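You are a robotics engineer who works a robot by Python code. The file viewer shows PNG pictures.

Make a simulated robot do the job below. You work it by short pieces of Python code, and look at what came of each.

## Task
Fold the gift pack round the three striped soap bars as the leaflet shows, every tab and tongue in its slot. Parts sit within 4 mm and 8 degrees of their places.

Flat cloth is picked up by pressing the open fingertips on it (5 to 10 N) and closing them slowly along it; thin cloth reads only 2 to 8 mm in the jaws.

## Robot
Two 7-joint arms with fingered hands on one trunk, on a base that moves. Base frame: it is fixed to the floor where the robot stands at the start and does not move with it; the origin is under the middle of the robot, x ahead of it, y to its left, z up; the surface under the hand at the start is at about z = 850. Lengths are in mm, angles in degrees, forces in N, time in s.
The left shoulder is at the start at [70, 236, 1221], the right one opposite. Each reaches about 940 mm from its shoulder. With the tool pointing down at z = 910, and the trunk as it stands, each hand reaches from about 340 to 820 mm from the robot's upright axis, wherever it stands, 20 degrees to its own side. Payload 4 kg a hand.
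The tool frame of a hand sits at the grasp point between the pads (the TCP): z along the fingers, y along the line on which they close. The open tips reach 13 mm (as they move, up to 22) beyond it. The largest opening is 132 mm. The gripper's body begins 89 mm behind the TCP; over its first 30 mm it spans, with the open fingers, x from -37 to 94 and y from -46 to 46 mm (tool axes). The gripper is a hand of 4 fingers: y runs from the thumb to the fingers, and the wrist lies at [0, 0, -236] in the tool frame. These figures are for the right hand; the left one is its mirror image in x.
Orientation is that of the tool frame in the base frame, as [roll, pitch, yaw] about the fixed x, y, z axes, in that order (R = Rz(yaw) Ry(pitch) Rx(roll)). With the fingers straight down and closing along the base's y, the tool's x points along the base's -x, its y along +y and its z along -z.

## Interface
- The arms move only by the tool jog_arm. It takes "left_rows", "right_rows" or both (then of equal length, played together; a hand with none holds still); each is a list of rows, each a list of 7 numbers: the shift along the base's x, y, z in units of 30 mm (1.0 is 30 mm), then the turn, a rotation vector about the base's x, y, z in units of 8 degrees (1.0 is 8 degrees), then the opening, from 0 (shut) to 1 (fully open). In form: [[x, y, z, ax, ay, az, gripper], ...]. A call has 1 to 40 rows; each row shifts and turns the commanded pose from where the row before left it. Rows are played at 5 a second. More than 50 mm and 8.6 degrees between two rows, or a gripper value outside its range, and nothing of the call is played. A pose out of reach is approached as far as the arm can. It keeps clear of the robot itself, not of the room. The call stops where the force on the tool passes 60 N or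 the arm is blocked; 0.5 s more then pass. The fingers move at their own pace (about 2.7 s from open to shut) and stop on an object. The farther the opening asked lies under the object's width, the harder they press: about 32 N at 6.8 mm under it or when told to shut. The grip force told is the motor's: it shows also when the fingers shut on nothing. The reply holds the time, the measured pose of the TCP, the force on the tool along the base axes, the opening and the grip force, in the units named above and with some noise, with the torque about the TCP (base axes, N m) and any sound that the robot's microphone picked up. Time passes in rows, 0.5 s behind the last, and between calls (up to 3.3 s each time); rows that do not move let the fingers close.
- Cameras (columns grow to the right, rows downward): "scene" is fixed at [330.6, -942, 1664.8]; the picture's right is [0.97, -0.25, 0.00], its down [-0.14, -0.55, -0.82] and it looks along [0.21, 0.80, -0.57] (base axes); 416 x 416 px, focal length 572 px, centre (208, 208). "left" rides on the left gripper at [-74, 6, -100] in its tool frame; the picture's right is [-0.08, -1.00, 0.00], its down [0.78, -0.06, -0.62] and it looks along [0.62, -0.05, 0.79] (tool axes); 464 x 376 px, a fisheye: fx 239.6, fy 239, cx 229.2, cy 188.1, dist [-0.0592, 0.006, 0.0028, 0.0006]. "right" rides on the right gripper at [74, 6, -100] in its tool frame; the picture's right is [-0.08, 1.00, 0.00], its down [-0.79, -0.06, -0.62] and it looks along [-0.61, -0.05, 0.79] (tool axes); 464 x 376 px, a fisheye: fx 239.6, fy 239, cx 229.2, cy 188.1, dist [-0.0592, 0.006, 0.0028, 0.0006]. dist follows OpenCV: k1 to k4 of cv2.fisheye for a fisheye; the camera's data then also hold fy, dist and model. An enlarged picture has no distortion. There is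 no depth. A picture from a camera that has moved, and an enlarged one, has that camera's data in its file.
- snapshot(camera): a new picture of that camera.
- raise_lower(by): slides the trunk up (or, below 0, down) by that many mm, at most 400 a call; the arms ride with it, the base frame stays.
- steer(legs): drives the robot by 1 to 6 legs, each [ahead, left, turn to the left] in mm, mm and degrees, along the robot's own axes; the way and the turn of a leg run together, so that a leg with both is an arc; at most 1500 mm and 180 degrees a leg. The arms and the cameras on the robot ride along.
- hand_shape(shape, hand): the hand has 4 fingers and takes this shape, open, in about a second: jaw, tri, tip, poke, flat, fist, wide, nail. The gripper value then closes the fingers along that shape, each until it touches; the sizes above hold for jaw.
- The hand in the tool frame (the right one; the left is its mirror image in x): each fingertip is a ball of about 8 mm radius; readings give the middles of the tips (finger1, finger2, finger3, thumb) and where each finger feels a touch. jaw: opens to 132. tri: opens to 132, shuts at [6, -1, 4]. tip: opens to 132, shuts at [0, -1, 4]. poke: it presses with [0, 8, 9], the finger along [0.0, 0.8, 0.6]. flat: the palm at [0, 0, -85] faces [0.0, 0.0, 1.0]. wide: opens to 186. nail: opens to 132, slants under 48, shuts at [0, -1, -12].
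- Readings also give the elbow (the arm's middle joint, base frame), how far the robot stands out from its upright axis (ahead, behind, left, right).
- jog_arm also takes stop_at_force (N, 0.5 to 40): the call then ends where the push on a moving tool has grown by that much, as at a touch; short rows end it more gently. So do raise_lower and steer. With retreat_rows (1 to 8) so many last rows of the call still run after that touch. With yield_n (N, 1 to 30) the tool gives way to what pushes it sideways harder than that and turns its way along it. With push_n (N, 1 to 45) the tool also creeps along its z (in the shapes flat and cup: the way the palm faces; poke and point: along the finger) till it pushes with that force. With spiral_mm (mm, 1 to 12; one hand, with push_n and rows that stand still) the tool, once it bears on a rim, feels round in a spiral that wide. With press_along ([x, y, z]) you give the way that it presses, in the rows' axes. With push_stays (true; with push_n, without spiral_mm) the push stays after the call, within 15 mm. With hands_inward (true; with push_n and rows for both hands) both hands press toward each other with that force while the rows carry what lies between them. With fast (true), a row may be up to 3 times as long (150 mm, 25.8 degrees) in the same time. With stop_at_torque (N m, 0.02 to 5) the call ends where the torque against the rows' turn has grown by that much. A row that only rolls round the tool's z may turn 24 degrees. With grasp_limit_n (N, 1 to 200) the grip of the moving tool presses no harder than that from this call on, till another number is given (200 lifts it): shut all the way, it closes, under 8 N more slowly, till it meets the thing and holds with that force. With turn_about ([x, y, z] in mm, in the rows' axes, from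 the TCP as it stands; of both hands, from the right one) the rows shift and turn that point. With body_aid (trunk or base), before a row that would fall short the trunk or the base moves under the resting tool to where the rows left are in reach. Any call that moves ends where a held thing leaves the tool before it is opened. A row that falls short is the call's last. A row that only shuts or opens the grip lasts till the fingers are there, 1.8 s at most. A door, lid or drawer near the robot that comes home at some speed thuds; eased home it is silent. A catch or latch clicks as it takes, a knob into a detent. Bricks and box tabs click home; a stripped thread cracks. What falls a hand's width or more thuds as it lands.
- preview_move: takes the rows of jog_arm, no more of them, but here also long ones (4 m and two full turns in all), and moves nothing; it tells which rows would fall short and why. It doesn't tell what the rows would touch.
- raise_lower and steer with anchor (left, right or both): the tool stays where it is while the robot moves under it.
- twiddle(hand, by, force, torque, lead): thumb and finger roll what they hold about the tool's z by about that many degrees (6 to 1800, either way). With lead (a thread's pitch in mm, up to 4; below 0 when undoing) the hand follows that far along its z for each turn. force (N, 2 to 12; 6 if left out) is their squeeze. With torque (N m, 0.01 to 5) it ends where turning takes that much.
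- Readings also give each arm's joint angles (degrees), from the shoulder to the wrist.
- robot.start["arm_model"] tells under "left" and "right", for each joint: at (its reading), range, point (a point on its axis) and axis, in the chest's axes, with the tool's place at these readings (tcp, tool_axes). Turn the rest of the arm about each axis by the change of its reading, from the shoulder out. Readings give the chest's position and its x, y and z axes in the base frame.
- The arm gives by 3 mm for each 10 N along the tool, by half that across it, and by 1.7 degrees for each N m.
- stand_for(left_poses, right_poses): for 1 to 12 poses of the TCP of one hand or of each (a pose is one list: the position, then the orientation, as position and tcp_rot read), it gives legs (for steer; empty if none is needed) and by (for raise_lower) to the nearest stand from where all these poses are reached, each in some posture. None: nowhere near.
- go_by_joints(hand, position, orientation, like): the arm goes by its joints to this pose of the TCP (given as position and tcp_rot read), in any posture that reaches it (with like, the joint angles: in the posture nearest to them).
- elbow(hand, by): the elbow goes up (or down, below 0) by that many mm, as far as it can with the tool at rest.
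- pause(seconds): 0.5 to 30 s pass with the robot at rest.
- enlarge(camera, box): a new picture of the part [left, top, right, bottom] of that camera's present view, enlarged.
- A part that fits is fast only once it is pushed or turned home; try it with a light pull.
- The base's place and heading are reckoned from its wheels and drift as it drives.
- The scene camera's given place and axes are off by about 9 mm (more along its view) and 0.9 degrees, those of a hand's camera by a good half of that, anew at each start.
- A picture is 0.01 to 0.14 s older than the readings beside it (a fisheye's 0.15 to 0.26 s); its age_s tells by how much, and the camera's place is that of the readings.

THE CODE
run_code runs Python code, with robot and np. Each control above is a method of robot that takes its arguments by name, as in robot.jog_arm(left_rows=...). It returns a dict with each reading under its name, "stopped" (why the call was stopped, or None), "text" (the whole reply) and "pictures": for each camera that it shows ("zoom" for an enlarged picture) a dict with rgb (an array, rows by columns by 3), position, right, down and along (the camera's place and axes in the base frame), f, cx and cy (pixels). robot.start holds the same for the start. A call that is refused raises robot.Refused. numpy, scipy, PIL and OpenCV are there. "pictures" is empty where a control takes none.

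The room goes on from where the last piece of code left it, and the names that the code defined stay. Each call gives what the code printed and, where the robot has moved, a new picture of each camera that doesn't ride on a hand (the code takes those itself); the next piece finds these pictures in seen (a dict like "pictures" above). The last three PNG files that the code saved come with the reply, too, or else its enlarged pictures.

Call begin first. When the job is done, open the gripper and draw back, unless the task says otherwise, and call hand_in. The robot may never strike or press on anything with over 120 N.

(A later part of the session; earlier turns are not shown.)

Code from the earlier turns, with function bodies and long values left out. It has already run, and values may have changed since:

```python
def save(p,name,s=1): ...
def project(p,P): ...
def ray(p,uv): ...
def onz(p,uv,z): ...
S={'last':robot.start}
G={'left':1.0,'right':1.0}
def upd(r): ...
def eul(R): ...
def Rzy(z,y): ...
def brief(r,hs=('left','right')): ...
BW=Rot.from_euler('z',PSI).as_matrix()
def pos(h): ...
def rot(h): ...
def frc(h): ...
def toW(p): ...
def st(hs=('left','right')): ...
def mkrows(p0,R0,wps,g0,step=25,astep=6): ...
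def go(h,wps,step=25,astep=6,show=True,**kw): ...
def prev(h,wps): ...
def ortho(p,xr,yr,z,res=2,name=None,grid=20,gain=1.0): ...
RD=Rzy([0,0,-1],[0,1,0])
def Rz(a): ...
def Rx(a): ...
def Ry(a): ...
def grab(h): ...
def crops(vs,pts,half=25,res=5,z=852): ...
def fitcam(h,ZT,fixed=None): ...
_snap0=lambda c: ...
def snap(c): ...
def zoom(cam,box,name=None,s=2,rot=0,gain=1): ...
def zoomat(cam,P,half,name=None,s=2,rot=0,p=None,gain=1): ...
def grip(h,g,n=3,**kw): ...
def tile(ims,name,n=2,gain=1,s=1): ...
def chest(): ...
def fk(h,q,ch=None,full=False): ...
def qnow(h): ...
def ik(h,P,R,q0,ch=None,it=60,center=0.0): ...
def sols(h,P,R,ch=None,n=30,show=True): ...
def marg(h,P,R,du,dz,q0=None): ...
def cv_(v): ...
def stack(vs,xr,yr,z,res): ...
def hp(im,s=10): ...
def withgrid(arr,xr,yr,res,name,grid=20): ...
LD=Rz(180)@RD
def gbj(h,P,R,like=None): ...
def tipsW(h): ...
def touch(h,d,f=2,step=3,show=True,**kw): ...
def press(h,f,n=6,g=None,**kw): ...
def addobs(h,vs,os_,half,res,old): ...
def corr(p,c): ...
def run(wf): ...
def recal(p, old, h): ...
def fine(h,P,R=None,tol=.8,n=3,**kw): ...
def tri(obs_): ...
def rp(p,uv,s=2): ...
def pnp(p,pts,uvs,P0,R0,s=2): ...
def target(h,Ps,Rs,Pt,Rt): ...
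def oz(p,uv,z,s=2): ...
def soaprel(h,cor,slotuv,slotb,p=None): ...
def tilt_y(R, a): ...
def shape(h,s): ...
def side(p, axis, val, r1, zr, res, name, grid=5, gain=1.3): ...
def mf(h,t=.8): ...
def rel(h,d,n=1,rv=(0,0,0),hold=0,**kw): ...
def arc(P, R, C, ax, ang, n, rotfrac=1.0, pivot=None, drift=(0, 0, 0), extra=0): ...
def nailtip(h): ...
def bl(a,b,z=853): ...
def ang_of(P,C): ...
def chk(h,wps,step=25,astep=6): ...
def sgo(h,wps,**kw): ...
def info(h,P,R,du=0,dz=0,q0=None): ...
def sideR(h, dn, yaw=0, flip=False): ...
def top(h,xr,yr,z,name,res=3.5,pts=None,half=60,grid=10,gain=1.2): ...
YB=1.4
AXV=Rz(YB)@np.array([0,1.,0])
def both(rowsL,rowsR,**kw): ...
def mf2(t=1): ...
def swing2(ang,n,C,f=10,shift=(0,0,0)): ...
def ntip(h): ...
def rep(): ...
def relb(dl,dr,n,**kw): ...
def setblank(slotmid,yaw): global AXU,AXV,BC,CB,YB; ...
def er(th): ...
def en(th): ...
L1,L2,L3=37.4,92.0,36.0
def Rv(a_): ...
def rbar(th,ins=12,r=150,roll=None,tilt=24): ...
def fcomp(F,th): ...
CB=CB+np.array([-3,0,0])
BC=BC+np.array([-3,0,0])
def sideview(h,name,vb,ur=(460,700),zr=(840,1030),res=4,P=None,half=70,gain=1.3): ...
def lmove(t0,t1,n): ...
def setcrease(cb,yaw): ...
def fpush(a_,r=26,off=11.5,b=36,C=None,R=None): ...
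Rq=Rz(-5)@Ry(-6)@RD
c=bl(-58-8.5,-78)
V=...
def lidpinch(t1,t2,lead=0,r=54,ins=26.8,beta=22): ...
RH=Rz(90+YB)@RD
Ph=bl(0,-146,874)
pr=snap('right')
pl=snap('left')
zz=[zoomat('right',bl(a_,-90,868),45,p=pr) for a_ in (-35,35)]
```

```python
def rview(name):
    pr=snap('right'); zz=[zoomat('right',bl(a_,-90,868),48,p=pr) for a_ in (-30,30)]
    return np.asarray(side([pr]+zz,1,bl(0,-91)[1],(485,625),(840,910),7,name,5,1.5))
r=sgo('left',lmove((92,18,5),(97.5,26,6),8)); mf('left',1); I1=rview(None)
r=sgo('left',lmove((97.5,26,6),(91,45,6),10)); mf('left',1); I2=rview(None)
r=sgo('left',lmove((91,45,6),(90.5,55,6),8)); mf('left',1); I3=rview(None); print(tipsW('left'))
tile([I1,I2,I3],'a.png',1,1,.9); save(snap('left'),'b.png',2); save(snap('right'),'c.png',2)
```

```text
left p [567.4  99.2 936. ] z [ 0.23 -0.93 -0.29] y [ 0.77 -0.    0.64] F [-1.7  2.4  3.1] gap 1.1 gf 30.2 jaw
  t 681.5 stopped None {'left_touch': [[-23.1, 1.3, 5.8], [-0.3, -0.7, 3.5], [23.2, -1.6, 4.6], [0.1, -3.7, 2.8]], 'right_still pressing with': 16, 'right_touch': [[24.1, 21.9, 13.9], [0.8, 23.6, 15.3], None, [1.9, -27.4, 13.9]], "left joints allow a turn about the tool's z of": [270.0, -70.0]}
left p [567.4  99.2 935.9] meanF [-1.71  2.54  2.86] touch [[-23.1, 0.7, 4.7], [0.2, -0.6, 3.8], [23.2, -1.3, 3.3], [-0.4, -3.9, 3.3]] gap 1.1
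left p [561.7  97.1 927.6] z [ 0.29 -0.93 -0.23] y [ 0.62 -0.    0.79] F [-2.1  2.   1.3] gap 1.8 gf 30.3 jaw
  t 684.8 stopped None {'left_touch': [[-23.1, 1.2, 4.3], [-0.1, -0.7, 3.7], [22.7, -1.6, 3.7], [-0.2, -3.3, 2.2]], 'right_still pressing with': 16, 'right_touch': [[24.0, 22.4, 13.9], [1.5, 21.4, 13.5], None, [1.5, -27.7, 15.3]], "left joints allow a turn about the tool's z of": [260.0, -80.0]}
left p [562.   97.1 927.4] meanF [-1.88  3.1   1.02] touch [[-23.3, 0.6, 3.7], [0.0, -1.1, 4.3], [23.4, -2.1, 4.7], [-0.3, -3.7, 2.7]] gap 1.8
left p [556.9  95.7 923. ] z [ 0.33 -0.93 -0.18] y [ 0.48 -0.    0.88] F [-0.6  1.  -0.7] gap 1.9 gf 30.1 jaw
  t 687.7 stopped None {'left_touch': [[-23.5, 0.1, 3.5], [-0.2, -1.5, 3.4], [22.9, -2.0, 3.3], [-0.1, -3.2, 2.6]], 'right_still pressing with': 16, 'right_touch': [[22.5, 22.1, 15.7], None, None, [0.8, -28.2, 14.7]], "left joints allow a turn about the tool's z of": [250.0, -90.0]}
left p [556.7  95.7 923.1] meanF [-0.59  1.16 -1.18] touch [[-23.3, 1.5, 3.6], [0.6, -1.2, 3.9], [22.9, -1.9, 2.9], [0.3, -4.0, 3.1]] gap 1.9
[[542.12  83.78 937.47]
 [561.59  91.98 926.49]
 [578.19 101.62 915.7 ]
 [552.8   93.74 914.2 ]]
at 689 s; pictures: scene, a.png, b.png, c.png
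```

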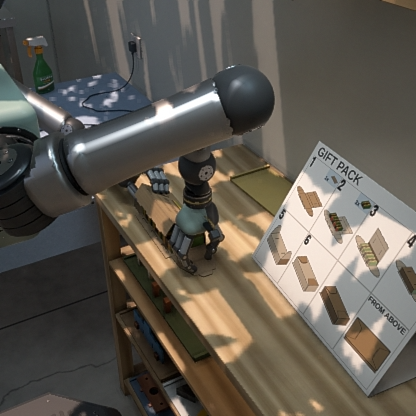

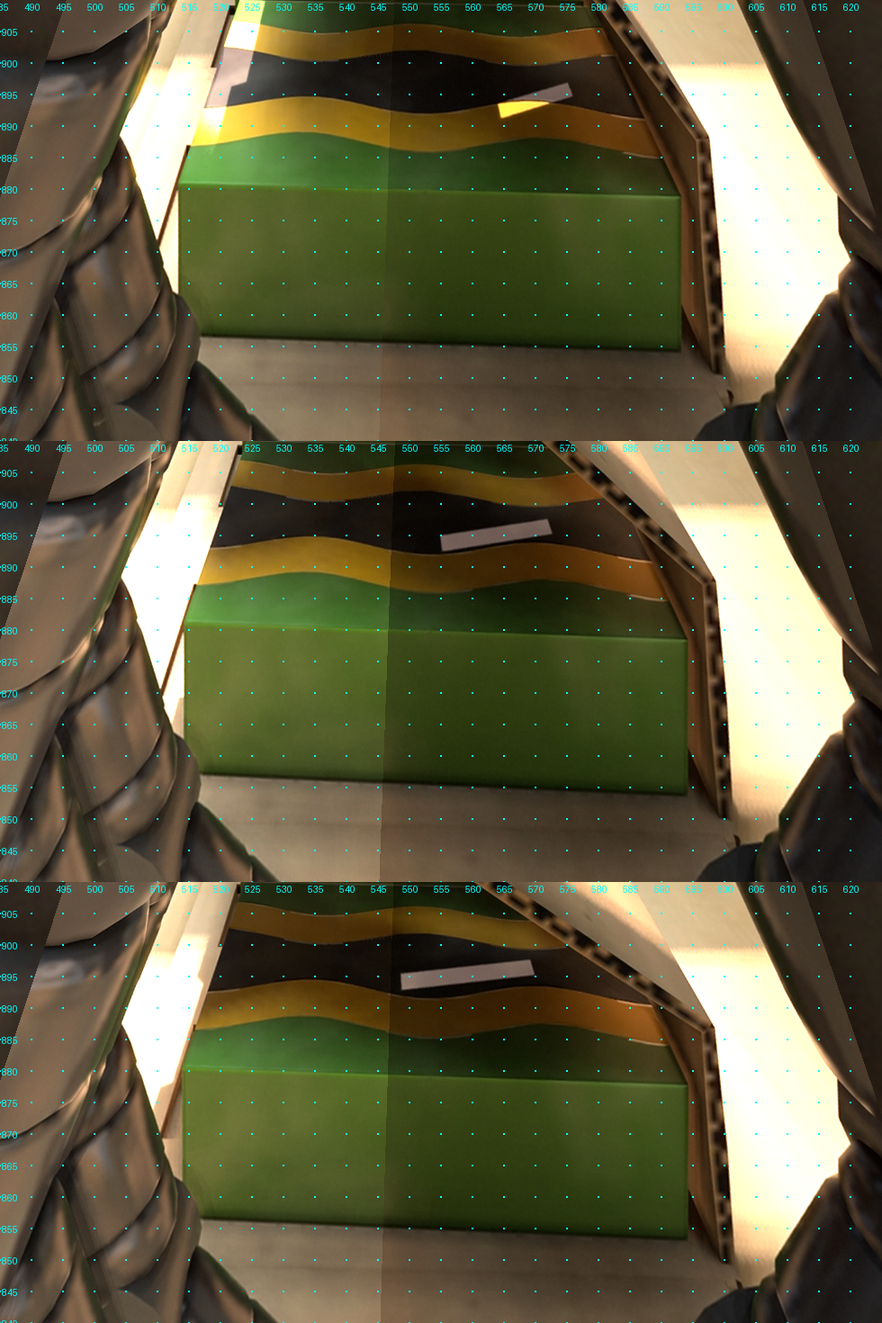

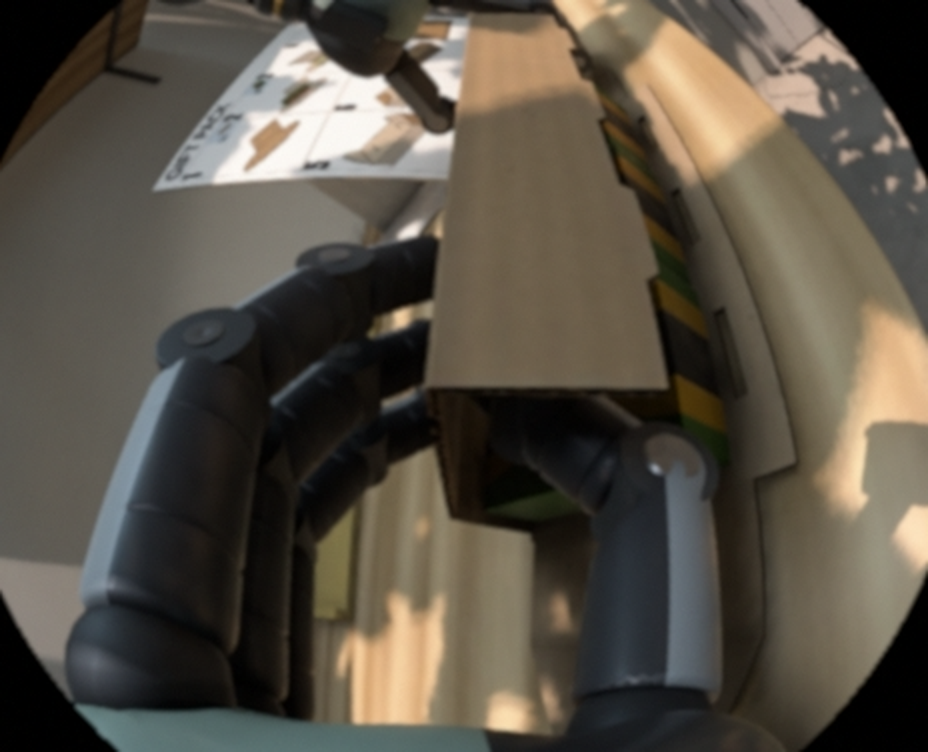

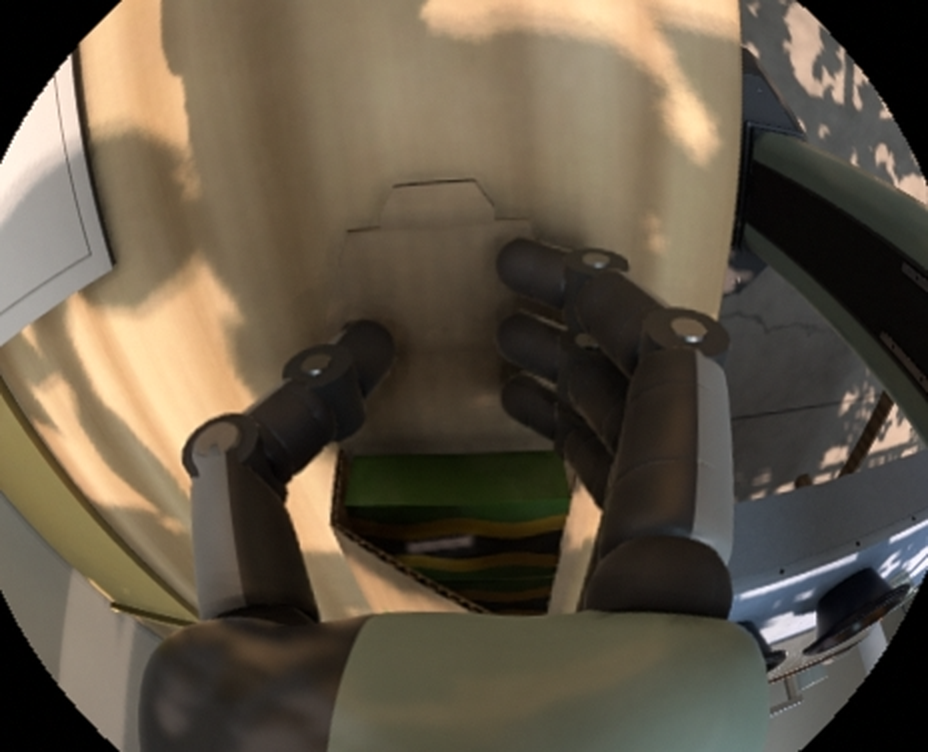

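```python
st()
import inspect
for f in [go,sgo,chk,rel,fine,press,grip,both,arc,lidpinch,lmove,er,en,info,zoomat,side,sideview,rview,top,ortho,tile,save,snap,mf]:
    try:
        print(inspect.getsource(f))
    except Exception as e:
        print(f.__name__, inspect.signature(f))
p=snap('scene'); pl=snap('left'); pr=snap('right')
save(pl,'l.png',2); save(pr,'r.png',2)
zoomat('scene',np.array([552,31,890.]),150,'s.png')
```

```text
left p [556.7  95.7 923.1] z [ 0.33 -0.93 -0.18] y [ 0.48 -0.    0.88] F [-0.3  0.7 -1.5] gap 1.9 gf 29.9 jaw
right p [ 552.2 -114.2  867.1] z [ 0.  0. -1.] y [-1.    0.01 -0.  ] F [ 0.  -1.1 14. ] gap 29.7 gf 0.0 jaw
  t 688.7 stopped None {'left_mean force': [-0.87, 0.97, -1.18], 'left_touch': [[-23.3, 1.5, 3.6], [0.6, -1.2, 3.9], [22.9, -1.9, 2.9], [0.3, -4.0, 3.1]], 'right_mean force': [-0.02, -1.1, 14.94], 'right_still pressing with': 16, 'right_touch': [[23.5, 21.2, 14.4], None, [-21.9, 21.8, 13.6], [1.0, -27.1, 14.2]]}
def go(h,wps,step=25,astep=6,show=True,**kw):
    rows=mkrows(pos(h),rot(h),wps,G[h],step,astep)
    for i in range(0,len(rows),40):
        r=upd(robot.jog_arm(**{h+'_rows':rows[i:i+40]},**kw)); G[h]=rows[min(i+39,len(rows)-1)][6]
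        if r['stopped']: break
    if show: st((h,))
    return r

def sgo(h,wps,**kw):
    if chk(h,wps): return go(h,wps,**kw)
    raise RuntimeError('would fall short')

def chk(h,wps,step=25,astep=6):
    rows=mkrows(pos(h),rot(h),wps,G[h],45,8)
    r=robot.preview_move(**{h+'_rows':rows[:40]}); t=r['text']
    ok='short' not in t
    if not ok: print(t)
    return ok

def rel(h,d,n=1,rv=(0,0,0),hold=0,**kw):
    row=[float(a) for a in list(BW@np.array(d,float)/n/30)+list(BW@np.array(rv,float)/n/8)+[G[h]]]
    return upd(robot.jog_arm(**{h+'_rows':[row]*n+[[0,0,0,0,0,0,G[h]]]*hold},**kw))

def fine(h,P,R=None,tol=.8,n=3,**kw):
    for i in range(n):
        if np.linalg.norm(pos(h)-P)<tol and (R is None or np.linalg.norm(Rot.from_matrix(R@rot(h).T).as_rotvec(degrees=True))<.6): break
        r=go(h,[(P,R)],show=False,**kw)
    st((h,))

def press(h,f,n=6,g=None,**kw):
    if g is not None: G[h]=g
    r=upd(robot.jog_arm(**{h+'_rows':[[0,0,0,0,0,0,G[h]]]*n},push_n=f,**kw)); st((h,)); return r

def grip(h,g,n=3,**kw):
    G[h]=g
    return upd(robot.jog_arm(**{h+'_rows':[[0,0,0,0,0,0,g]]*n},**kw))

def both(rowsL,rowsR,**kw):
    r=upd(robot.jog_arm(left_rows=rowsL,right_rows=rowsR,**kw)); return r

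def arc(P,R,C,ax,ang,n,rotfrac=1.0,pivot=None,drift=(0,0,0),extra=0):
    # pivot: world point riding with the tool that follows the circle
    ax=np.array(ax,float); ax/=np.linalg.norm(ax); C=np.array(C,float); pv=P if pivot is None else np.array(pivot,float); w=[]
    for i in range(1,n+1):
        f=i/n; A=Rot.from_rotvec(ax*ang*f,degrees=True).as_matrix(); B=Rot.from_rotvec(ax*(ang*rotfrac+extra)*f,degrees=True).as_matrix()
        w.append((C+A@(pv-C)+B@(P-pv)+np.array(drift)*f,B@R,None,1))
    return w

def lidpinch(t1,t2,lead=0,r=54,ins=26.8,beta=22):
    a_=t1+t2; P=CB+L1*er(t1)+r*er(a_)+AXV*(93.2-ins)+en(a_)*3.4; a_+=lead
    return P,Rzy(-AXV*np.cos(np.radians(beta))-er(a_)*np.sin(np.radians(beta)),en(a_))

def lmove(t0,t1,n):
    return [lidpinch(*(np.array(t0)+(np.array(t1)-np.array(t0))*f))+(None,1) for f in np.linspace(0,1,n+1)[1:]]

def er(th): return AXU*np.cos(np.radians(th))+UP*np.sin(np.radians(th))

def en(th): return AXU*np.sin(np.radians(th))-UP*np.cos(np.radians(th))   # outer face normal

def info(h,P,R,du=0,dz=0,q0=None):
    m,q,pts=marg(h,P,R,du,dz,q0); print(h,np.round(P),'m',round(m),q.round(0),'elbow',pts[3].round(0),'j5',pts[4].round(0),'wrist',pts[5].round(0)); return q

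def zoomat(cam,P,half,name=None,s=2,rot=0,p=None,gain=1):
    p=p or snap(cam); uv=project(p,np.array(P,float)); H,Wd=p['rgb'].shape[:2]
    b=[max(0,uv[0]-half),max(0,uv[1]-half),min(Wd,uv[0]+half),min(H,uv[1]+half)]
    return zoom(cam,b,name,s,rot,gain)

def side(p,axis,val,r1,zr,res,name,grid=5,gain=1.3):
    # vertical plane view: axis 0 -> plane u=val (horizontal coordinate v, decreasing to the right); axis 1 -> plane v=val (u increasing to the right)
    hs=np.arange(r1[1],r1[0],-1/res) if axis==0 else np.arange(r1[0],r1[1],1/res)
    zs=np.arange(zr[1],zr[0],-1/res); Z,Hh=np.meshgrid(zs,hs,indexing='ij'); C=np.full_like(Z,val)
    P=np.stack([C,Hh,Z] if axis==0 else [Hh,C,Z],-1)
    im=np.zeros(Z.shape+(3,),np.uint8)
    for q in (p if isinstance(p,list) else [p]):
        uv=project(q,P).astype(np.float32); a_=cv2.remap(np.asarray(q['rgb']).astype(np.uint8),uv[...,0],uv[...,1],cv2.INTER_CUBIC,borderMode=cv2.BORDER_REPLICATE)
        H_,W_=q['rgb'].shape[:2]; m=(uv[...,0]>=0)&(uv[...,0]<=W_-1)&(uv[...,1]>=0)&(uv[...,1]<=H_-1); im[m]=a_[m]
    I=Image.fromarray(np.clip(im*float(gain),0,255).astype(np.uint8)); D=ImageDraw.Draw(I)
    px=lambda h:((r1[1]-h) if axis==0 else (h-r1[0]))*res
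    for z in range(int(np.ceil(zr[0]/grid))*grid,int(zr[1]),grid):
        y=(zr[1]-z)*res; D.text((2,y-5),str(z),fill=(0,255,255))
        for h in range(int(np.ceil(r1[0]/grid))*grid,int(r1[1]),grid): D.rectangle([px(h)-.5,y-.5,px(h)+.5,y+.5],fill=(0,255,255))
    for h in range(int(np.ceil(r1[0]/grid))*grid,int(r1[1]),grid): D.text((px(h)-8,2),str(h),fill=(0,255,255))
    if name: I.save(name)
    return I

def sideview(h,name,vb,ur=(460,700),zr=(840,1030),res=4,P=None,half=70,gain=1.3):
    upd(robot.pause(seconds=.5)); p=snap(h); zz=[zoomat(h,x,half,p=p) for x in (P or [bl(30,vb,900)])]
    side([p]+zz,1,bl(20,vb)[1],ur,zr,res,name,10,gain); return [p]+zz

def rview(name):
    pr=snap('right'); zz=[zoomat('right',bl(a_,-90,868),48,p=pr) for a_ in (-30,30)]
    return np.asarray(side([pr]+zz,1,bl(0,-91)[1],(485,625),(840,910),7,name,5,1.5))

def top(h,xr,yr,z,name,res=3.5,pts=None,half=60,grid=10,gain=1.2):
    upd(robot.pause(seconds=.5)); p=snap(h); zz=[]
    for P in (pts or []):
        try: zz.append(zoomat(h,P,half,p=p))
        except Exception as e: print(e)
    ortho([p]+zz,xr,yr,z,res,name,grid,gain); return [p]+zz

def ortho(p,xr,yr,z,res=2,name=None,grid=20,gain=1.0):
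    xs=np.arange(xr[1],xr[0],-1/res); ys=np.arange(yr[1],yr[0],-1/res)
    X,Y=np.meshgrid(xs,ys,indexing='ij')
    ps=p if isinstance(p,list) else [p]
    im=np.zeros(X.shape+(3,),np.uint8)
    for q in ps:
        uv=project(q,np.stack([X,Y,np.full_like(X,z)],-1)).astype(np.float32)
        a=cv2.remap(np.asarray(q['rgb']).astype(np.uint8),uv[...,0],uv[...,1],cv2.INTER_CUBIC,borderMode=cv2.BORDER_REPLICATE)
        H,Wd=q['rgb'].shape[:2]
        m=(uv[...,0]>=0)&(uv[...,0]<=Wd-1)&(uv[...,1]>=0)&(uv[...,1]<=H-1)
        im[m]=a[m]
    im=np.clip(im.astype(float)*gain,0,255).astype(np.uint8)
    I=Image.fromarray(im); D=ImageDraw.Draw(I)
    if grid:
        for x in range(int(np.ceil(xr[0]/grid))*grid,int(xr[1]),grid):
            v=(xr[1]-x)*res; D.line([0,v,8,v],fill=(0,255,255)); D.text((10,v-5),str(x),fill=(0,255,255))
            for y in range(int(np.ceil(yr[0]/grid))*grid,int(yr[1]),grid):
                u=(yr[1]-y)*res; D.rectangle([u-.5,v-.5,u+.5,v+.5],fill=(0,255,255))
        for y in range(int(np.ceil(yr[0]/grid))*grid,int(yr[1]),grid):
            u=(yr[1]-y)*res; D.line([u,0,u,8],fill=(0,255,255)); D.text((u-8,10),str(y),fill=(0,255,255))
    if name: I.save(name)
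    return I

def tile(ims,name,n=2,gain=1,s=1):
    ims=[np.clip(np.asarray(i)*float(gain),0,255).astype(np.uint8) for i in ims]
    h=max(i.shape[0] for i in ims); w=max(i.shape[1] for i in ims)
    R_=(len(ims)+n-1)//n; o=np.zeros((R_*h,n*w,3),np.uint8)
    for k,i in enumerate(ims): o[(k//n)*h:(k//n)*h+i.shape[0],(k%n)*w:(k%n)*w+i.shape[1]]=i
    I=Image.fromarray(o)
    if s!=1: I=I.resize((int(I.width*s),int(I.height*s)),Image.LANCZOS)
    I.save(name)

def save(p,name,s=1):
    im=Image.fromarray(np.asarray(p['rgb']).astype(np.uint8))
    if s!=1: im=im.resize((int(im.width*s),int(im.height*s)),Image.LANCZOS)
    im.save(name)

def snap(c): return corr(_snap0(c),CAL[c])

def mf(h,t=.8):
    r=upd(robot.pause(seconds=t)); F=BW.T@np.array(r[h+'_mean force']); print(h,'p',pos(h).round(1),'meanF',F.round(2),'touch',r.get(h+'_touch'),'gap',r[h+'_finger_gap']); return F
at 689 s; pictures: l.png, r.png, s.png
```

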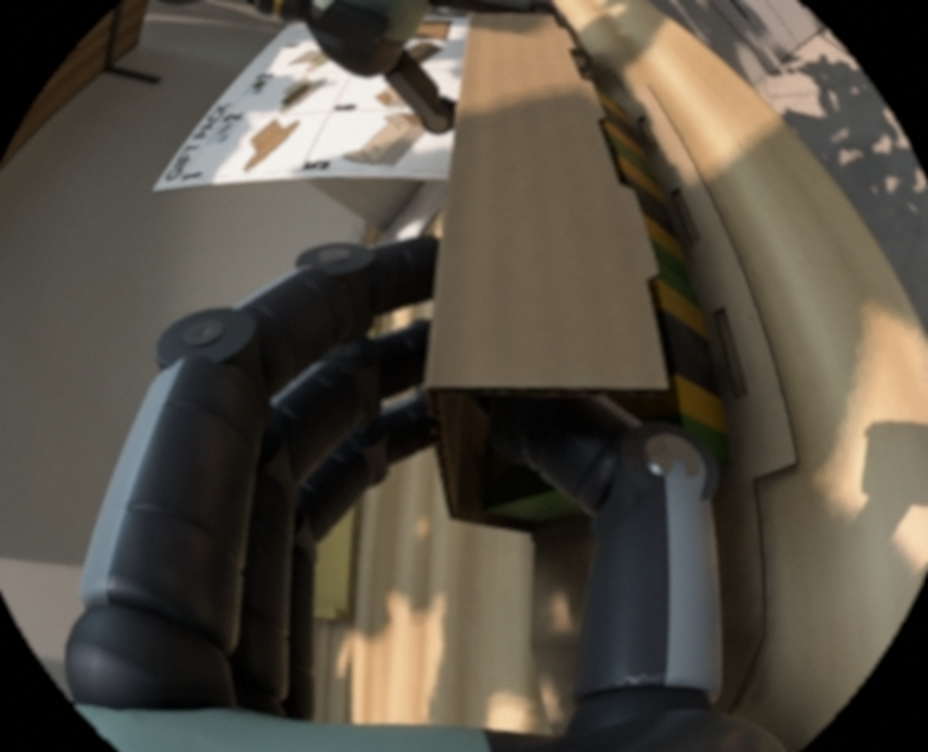

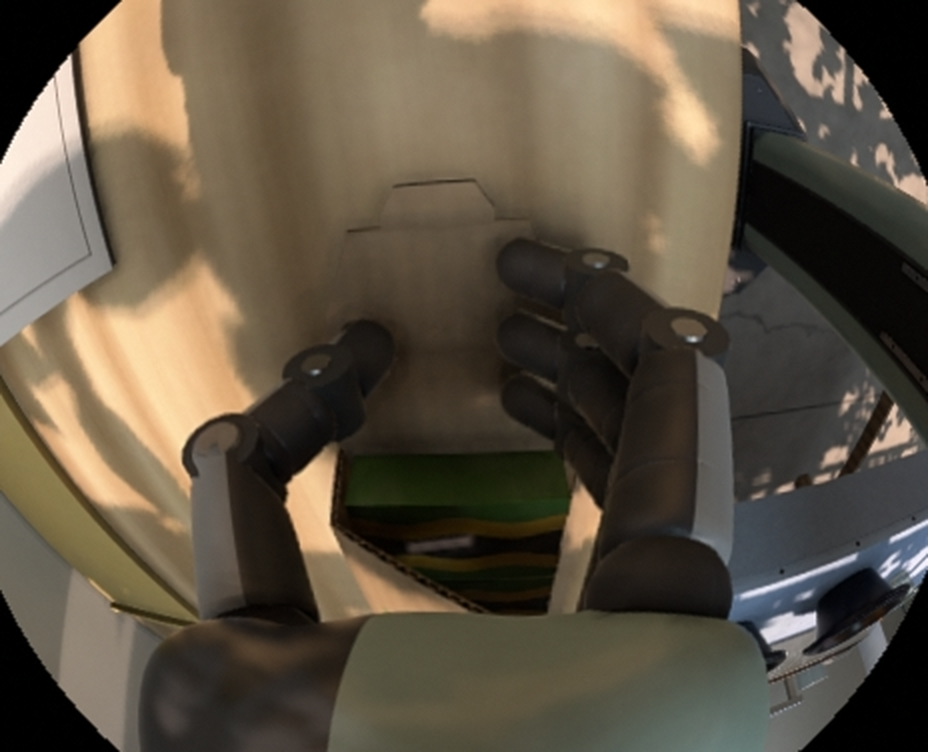

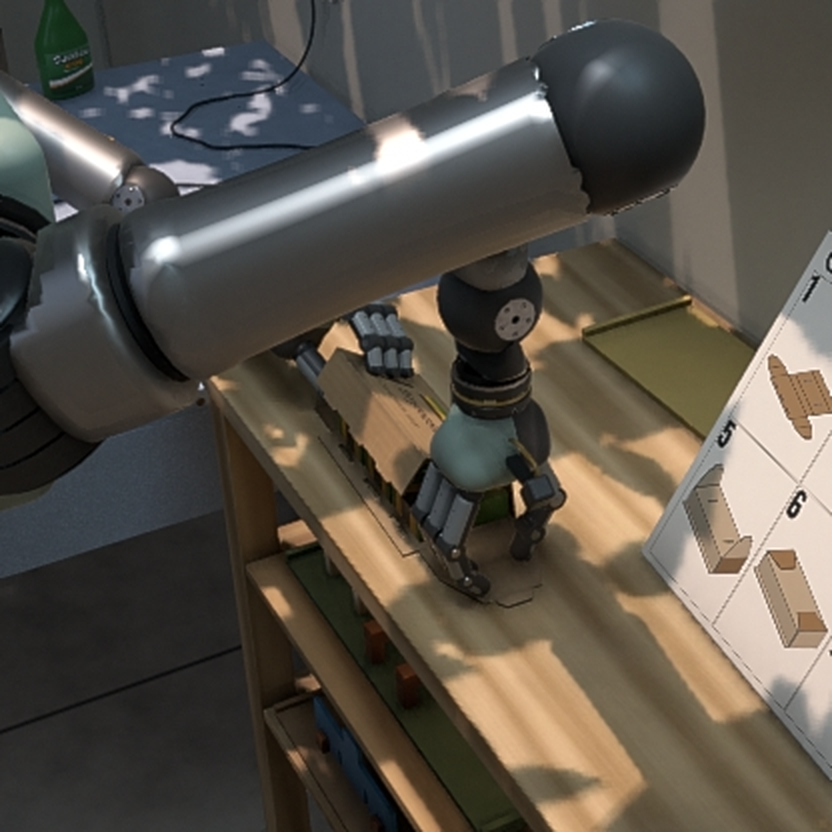

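```python
RV=Rz(90)@RD
info('right',np.array([612,22,975.]),RV); info('right',np.array([594,22,900.]),RV)
rel('right',[0,0,30],n=4); st()
sgo('right',[(np.array([560,-116,985.]),RV,0.6),(np.array([612,-60,985.]),RV,1.0),(np.array([612,20,980.]),RV,1.0)])
mf('left'); print(tipsW('right'))
pl=snap('left'); pr=snap('right')
save(pl,'l.png',2); save(pr,'r.png',2)
zoomat('scene',np.array([552,31,890.]),80,'s.png')
```

```text
right [612.  22. 975.] m 23 [ 121.    3. -118.   96.  -61.   28.    3.] elbow [ 496. -229. 1386.] j5 [ 575.   20. 1281.] wrist [ 612.   22. 1211.]
right [594.  22. 900.] m 23 [ 111.    4. -118.   99.  -61.   17.    4.] elbow [ 520. -230. 1331.] j5 [ 571.   20. 1211.] wrist [ 594.   22. 1136.]
left p [557.4  98.9 923.3] z [ 0.33 -0.93 -0.18] y [0.47 0.   0.88] F [-0.   1.  -1.9] gap 1.9 gf 29.5 jaw
right p [ 554.1 -114.4  893.3] z [-0.    0.01 -1.  ] y [-1.    0.01  0.  ] F [-0.  -0.9 -1. ] gap 28.9 gf 0.0 jaw
  t 689.9 stopped None {'left_touch': [[-22.5, 1.2, 4.0], [0.1, -0.2, 3.8], [23.2, -1.3, 4.0], [0.4, -2.3, 2.7]], "right joints allow a turn about the tool's z of": [170.0, -180.0]}
right p [609.1  18.5 980. ] z [ 0.  0. -1.] y [-1.  0. -0.] F [ 0.1 -0.8  0.2] gap 132.1 gf 0.1 jaw
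  t 692.8 stopped None {'left_touch': [[-22.6, 0.8, 3.5], [0.3, -0.8, 4.0], [22.3, -1.7, 3.6], [-0.3, -3.5, 3.1]], "right joints allow a turn about the tool's z of": [170.0, -190.0]}
left p [557.5  98.9 923. ] meanF [ 0.23  0.19 -1.37] touch [[-22.2, 1.6, 4.3], [-0.2, 0.0, 3.4], [22.8, -2.4, 3.8], [0.0, -2.6, 3.0]] gap 1.8
[[535.64  -4.85 973.83]
 [534.5   18.14 975.97]
 [535.26  41.75 975.21]
 [684.2   18.8  975.93]]
at 694 s; pictures: scene, l.png, r.png, s.png
```

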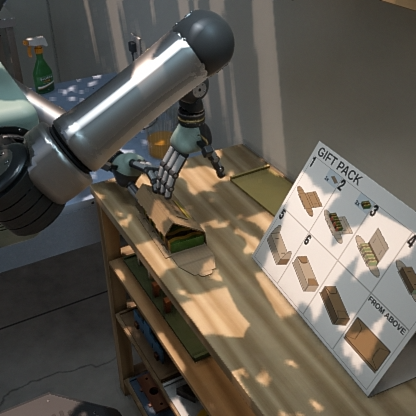

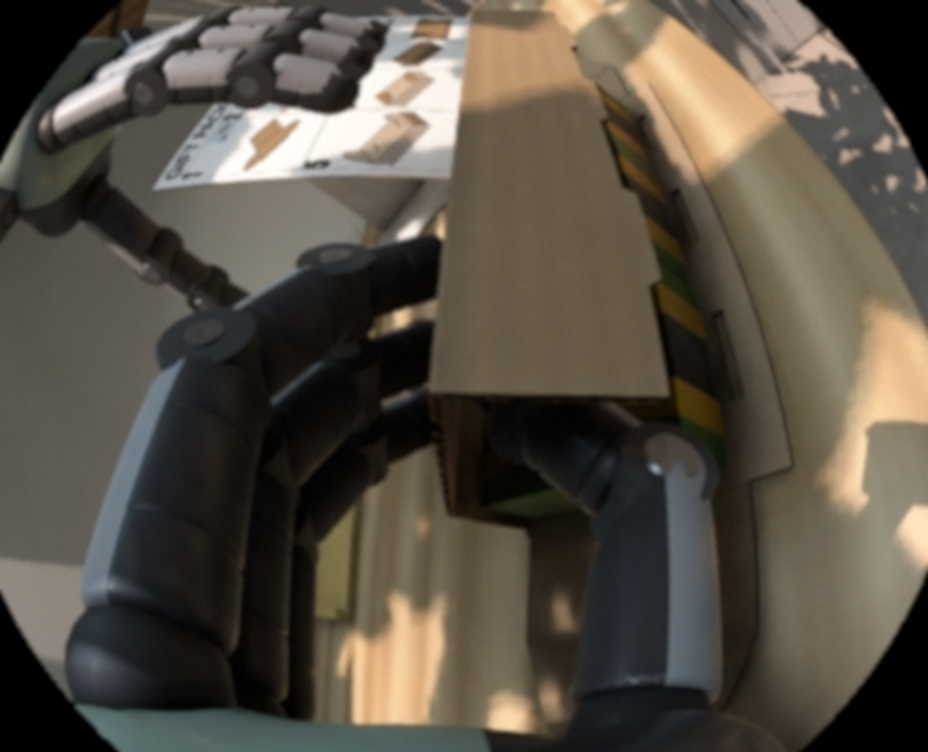

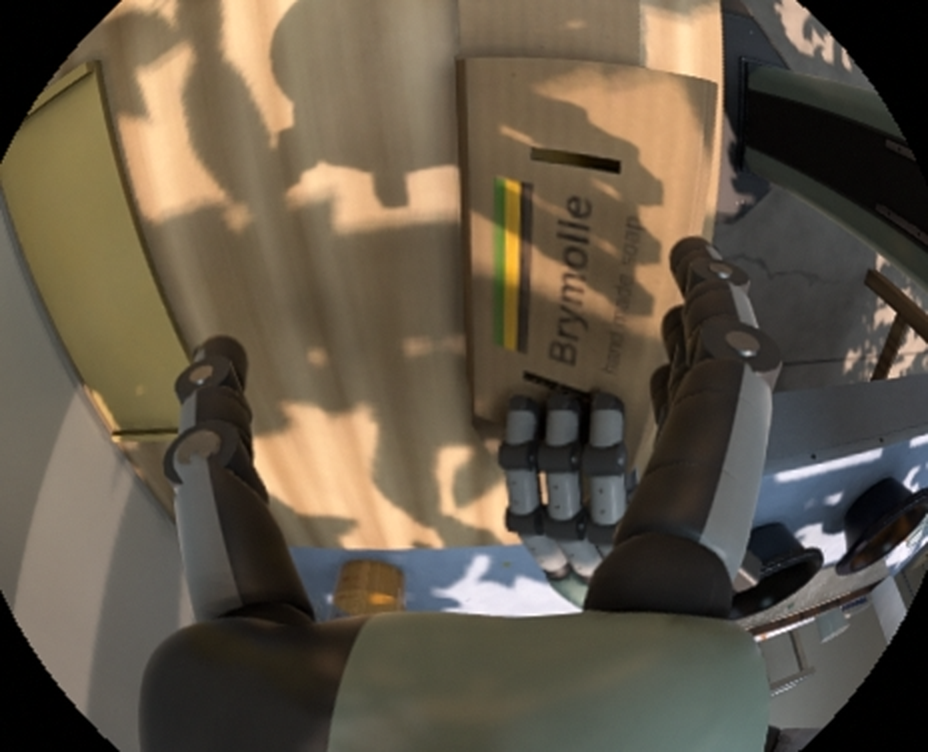

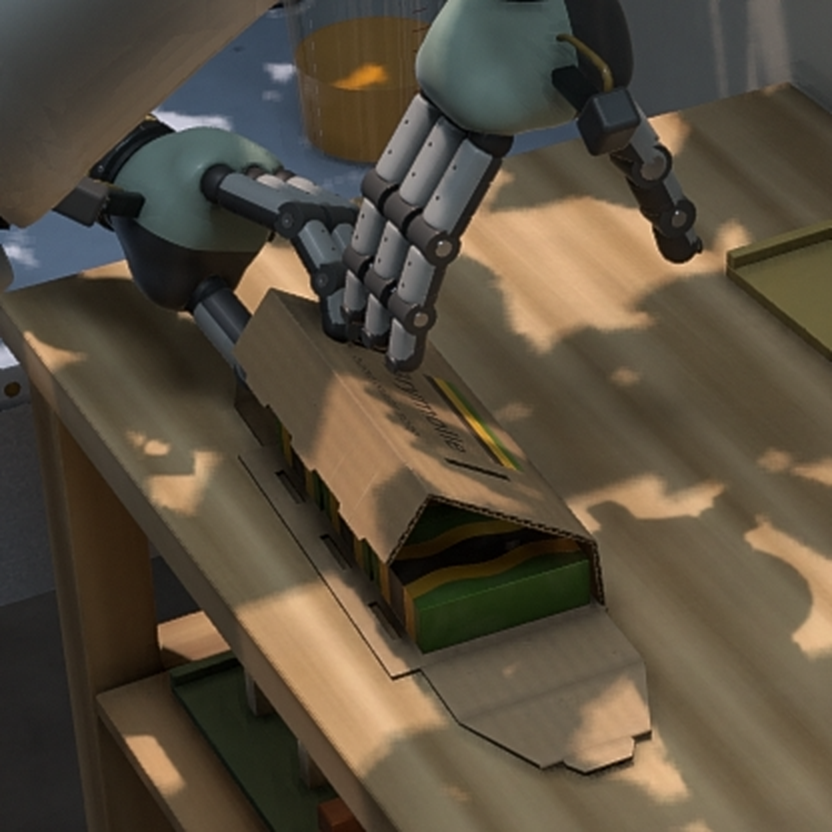

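```python
go('right',[(np.array([609.5,18.5,958.]),RV)])
r=rel('right',[0,0,-16],n=16,stop_at_force=1.5); st(); mf('right'); mf('left'); print(tipsW('right'))
zoomat('scene',np.array([552,-10,890.]),50,'s.png')
```

```text
right p [609.3  18.6 957.9] z [-0. -0. -1.] y [-1. -0.  0.] F [0.2 1.2 0. ] gap 132.1 gf 0.0 jaw
  t 694.3 stopped None {'left_touch': [[-21.8, 1.3, 3.4], [0.1, -0.2, 4.1], [23.0, -1.6, 3.8], [-0.4, -3.3, 3.3]], "right joints allow a turn about the tool's z of": [170.0, -190.0]}
left p [557.4  97.1 922.1] z [ 0.33 -0.93 -0.17] y [0.48 0.   0.88] F [-0.1 -0.2 -2.4] gap 1.8 gf 30.1 jaw
right p [610.   20.5 948.4] z [-0. -0. -1.] y [-1. -0.  0.] F [-0.  -1.3  1. ] gap 132.1 gf 0.1 jaw
  t 696.5 stopped stopped in row 9 (right hand): the force on the tool changed by as much as was asked; the commanded pose now lies on the row's line, as far along as the tool got {'left_touch': [[-23.1, 0.7, 3.7], [0.4, -0.5, 4.0], [23.0, -1.6, 4.0], [0.0, -3.6, 3.0]], 'right_touch': [None, None, [-27.5, 80.4, 11.9], None], "right joints allow a turn about the tool's z of": [170.0, -190.0], 'stopped in row 9 (right hand)': "the force on the tool changed by as much as was asked; the commanded pose now lies on the row's line, as far along as the tool got"}
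right p [609.4  20.4 948.8] meanF [0.93 0.05 0.63] touch [None, None, [-27.7, 80.8, 10.9], None] gap 131.8
left p [557.5  97.2 922.2] meanF [-0.59 -0.23 -1.86] touch [[-23.0, 1.3, 4.3], [0.3, -1.4, 3.5], [22.8, -2.3, 4.5], [0.6, -3.7, 2.8]] gap 1.8
[[535.87  -3.17 942.73]
 [534.73  19.83 944.83]
 [534.89  42.93 943.83]
 [684.43  20.49 944.27]]
at 698 s; pictures: scene, s.png
```

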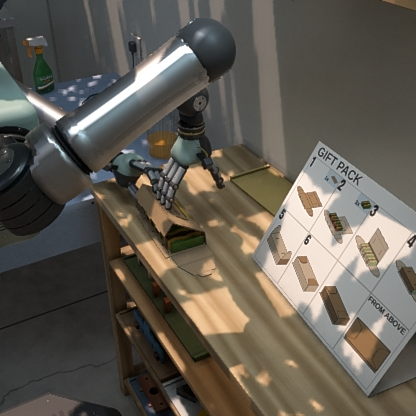

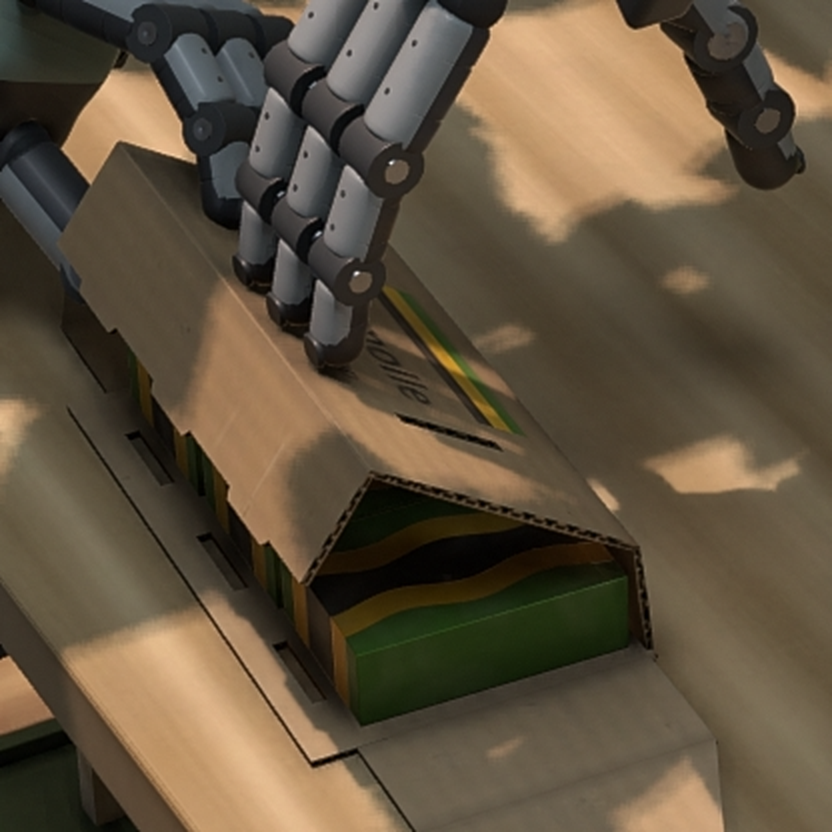

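```python
grip('left',0.14,n=4); mf('left'); mf('right')
r=rel('left',[0,65,0],n=8); st(); mf('right')
zoomat('scene',np.array([552,-10,890.]),50,'s.png')
pl=snap('left'); save(pl,'l.png',2)
```

```text
left p [558.   97.2 922.1] meanF [-0.02 -0.09 -0.2 ] touch None gap 18.0
right p [609.6  19.8 949.7] meanF [0.36 0.08 0.52] touch [None, None, [-28.0, 81.4, 11.5], None] gap 131.7
left p [559.5 162.5 921.9] z [ 0.33 -0.93 -0.18] y [ 0.48 -0.    0.88] F [ 0.4 -0.8  0. ] gap 18.0 gf 0.1 jaw
right p [609.5  19.7 949.9] z [-0. -0. -1.] y [-1. -0.  0.] F [-0.   0.3  1.4] gap 131.8 gf 0.1 jaw
  t 704.2 stopped None {'right_touch': [None, None, [-27.7, 81.0, 11.3], None], "left joints allow a turn about the tool's z of": [250.0, -90.0]}
right p [609.5  19.7 949.8] meanF [ 0.58 -0.16  1.03] touch [None, [-4.3, 81.6, 11.8], None, None] gap 131.6
at 705 s; pictures: scene, s.png, l.png
```

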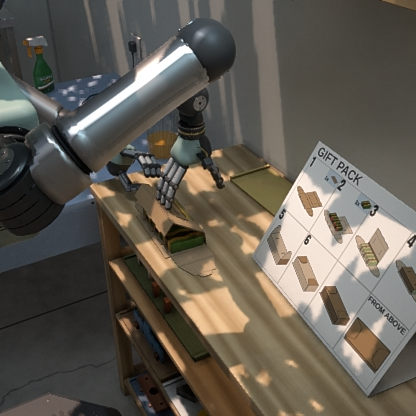

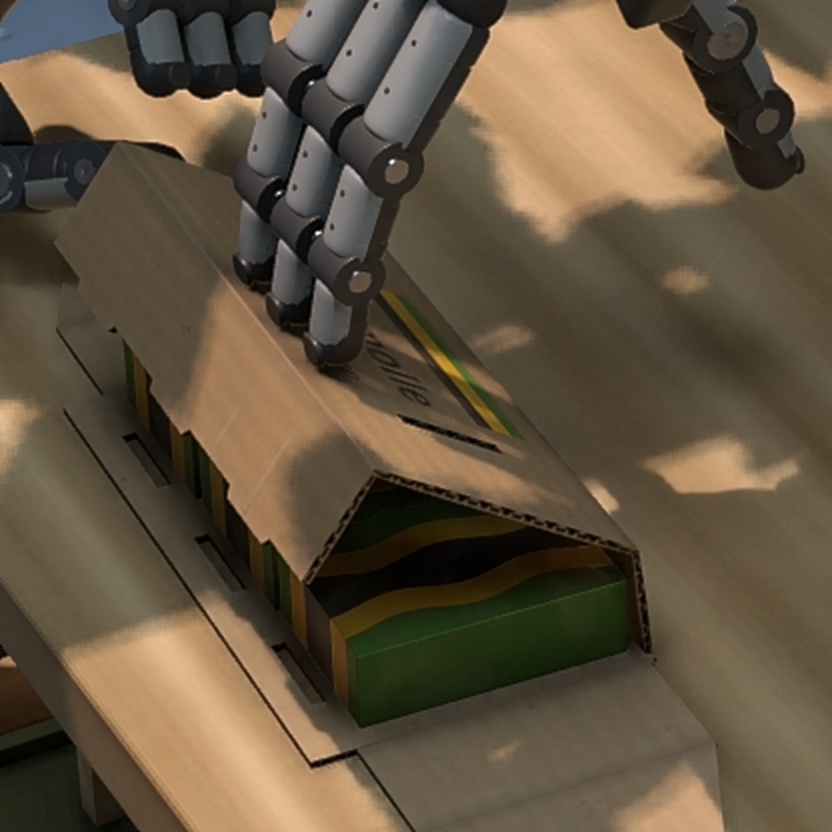

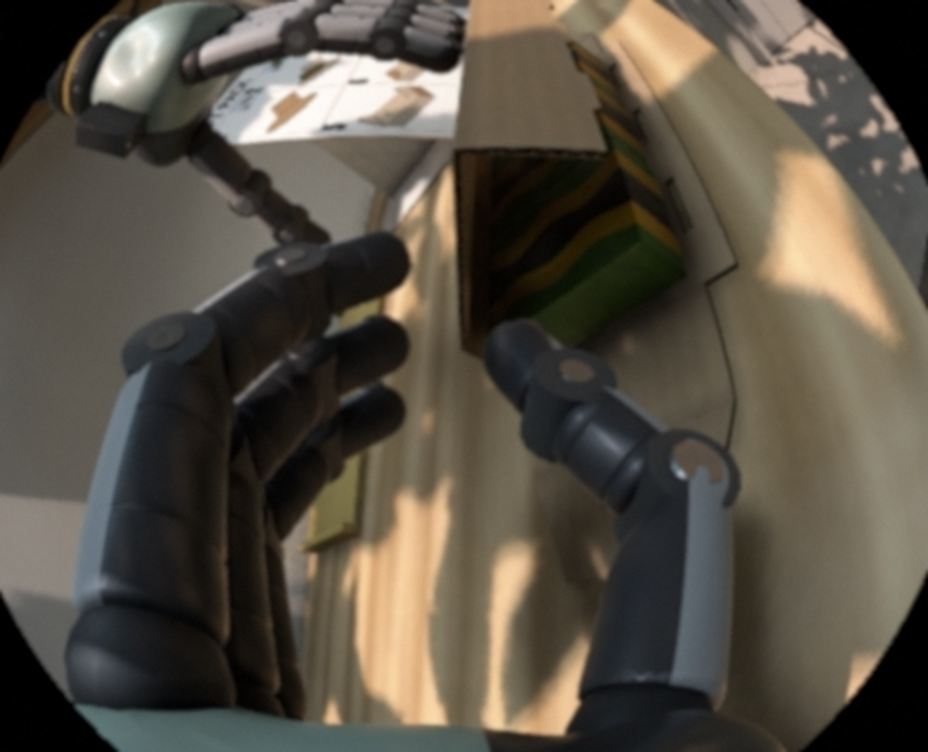

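```python
LV=Rz(-90)@Ry(-40)@LD
print(LV.round(2))
for P in [(540,200,935),(520,200,935),(553,100,885)]:
    info('left',np.array(P,float),LV)
info('left',np.array((553,160,880.)),Rz(-90)@LD)
print(qnow('left'))
print(chk('left',[(np.array([560,200,950.]),None,0.3),(np.array([545,205,950.]),LV,1.0)]))
```

```text
[[ 0.   -1.    0.  ]
 [-0.77 -0.   -0.64]
 [ 0.64 -0.   -0.77]]
left [540. 200. 935.] m 21 [ 82.  76. -89. 123. -56.  22. -39.] elbow [ 302.  566. 1206.] j5 [ 517.  384. 1184.] wrist [ 540.  352. 1116.]
left [520. 200. 935.] m 18 [ 79.  79. -86. 126. -56.  21. -38.] elbow [ 286.  571. 1204.] j5 [ 497.  385. 1183.] wrist [ 520.  352. 1116.]
left [553. 100. 885.] m 23 [ 77.  61. -92. 121. -48.   9. -32.] elbow [ 381.  524. 1175.] j5 [ 542.  297. 1130.] wrist [ 553.  252. 1066.]
left [553. 160. 880.] m 18 [ 110.   34. -121.  122.  -66.    4.   -6.] elbow [ 480.  409. 1308.] j5 [ 547.  159. 1195.] wrist [ 553.  160. 1116.]
[ 34.   81.3 -74.8 119.2   2.9  31.   78.8]
True
at 705 s; pictures: scene
```

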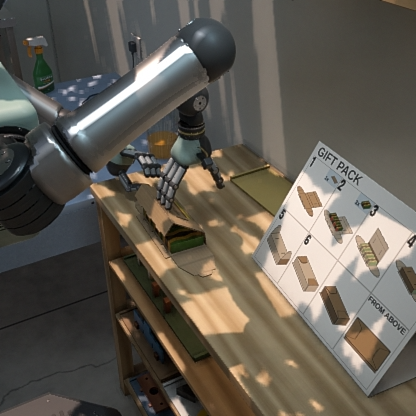

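```python
sgo('left',[(np.array([560,205,965.]),None,0.3),(np.array([535,205,960.]),LV,0.6),(np.array([520,190,925.]),LV,1.0)])
def lview(name,b=93.2,ur=(480,620),zr=(840,960),res=7,gain=1.8):
    upd(robot.pause(seconds=.5)); pl=snap('left'); zz=[zoomat('left',bl(a_,93,z_),45,p=pl) for a_,z_ in ((-35,905),(30,875),(-35,870))]
    side([pl]+zz,1,bl(0,b)[1],ur,zr,res,name,5,gain); return [pl]+zz
ps=lview('ls.png'); save(ps[0],'l.png',2); mf('right')
```

```text
left p [516.9 189.  924.6] z [ 0.   -0.64 -0.77] y [-1.  0. -0.] F [0.2 0.8 0.1] gap 112.5 gf 0.2 jaw
  t 710.9 stopped None {'right_touch': [None, None, [-27.6, 81.5, 10.4], None], "left joints allow a turn about the tool's z of": [130.0, -210.0]}
right p [609.6  19.7 949.7] meanF [0.37 0.11 0.43] touch [None, None, [-28.3, 81.1, 10.9], None] gap 132.3
at 712 s; pictures: scene, ls.png, l.png
```

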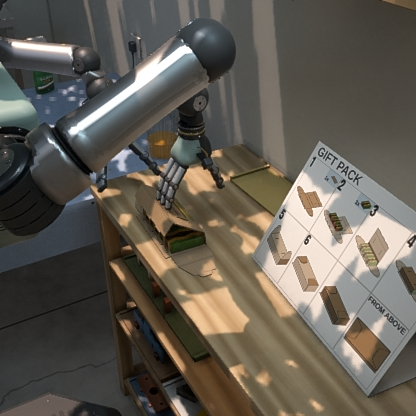

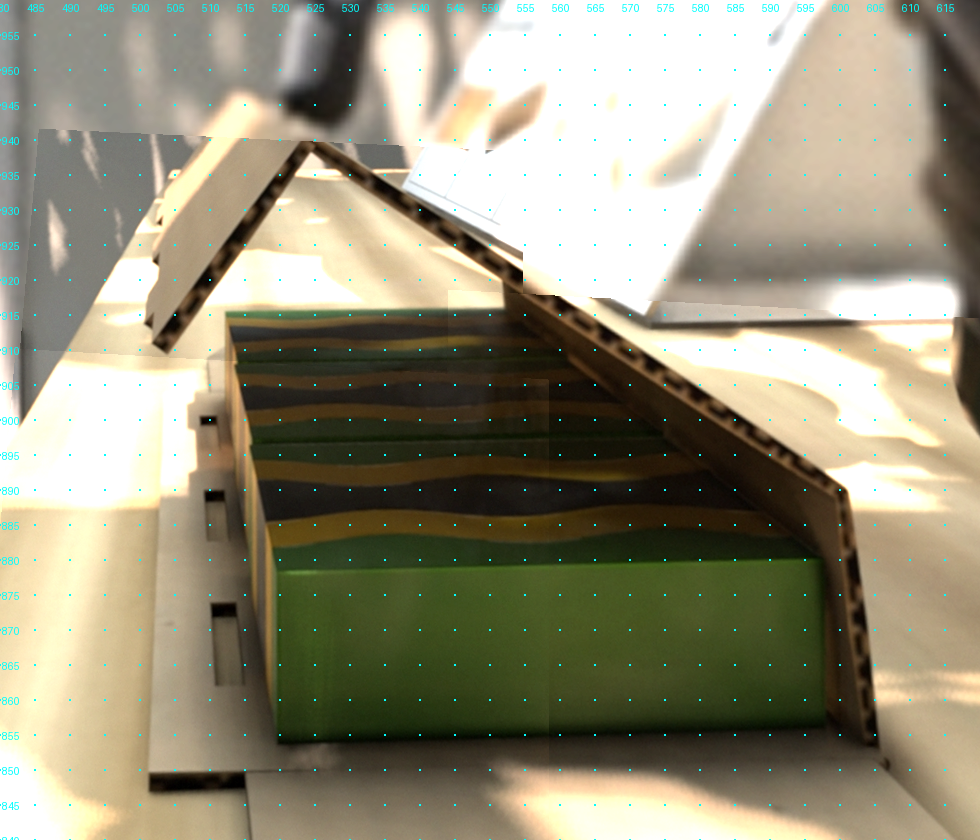

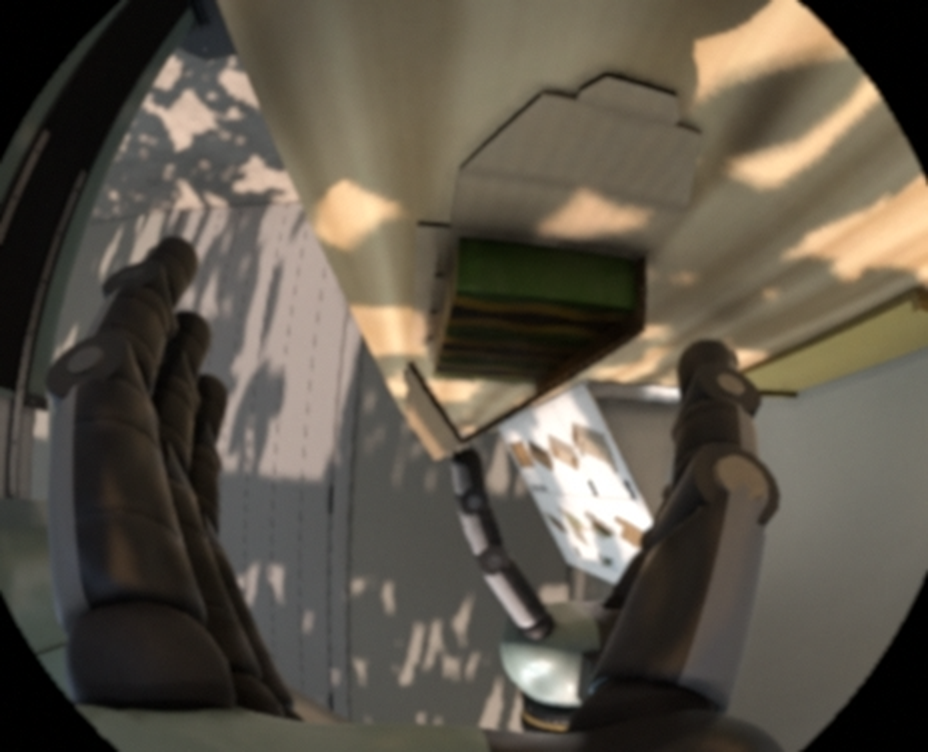

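```python
pl=snap('left'); zz=[zoomat('left',bl(-45,b_,853),26,p=pl) for b_ in (-58,0,58,90)]+[zoomat('left',bl(40,95,853),30,p=pl)]
I=ortho([pl]+zz,(485,615),(-80,150),853,4.5,'o.png',10,1.8)
print(pl['position'])
```

```text
[513.35 302.55 952.7 ]
at 712 s; pictures: o.png
```

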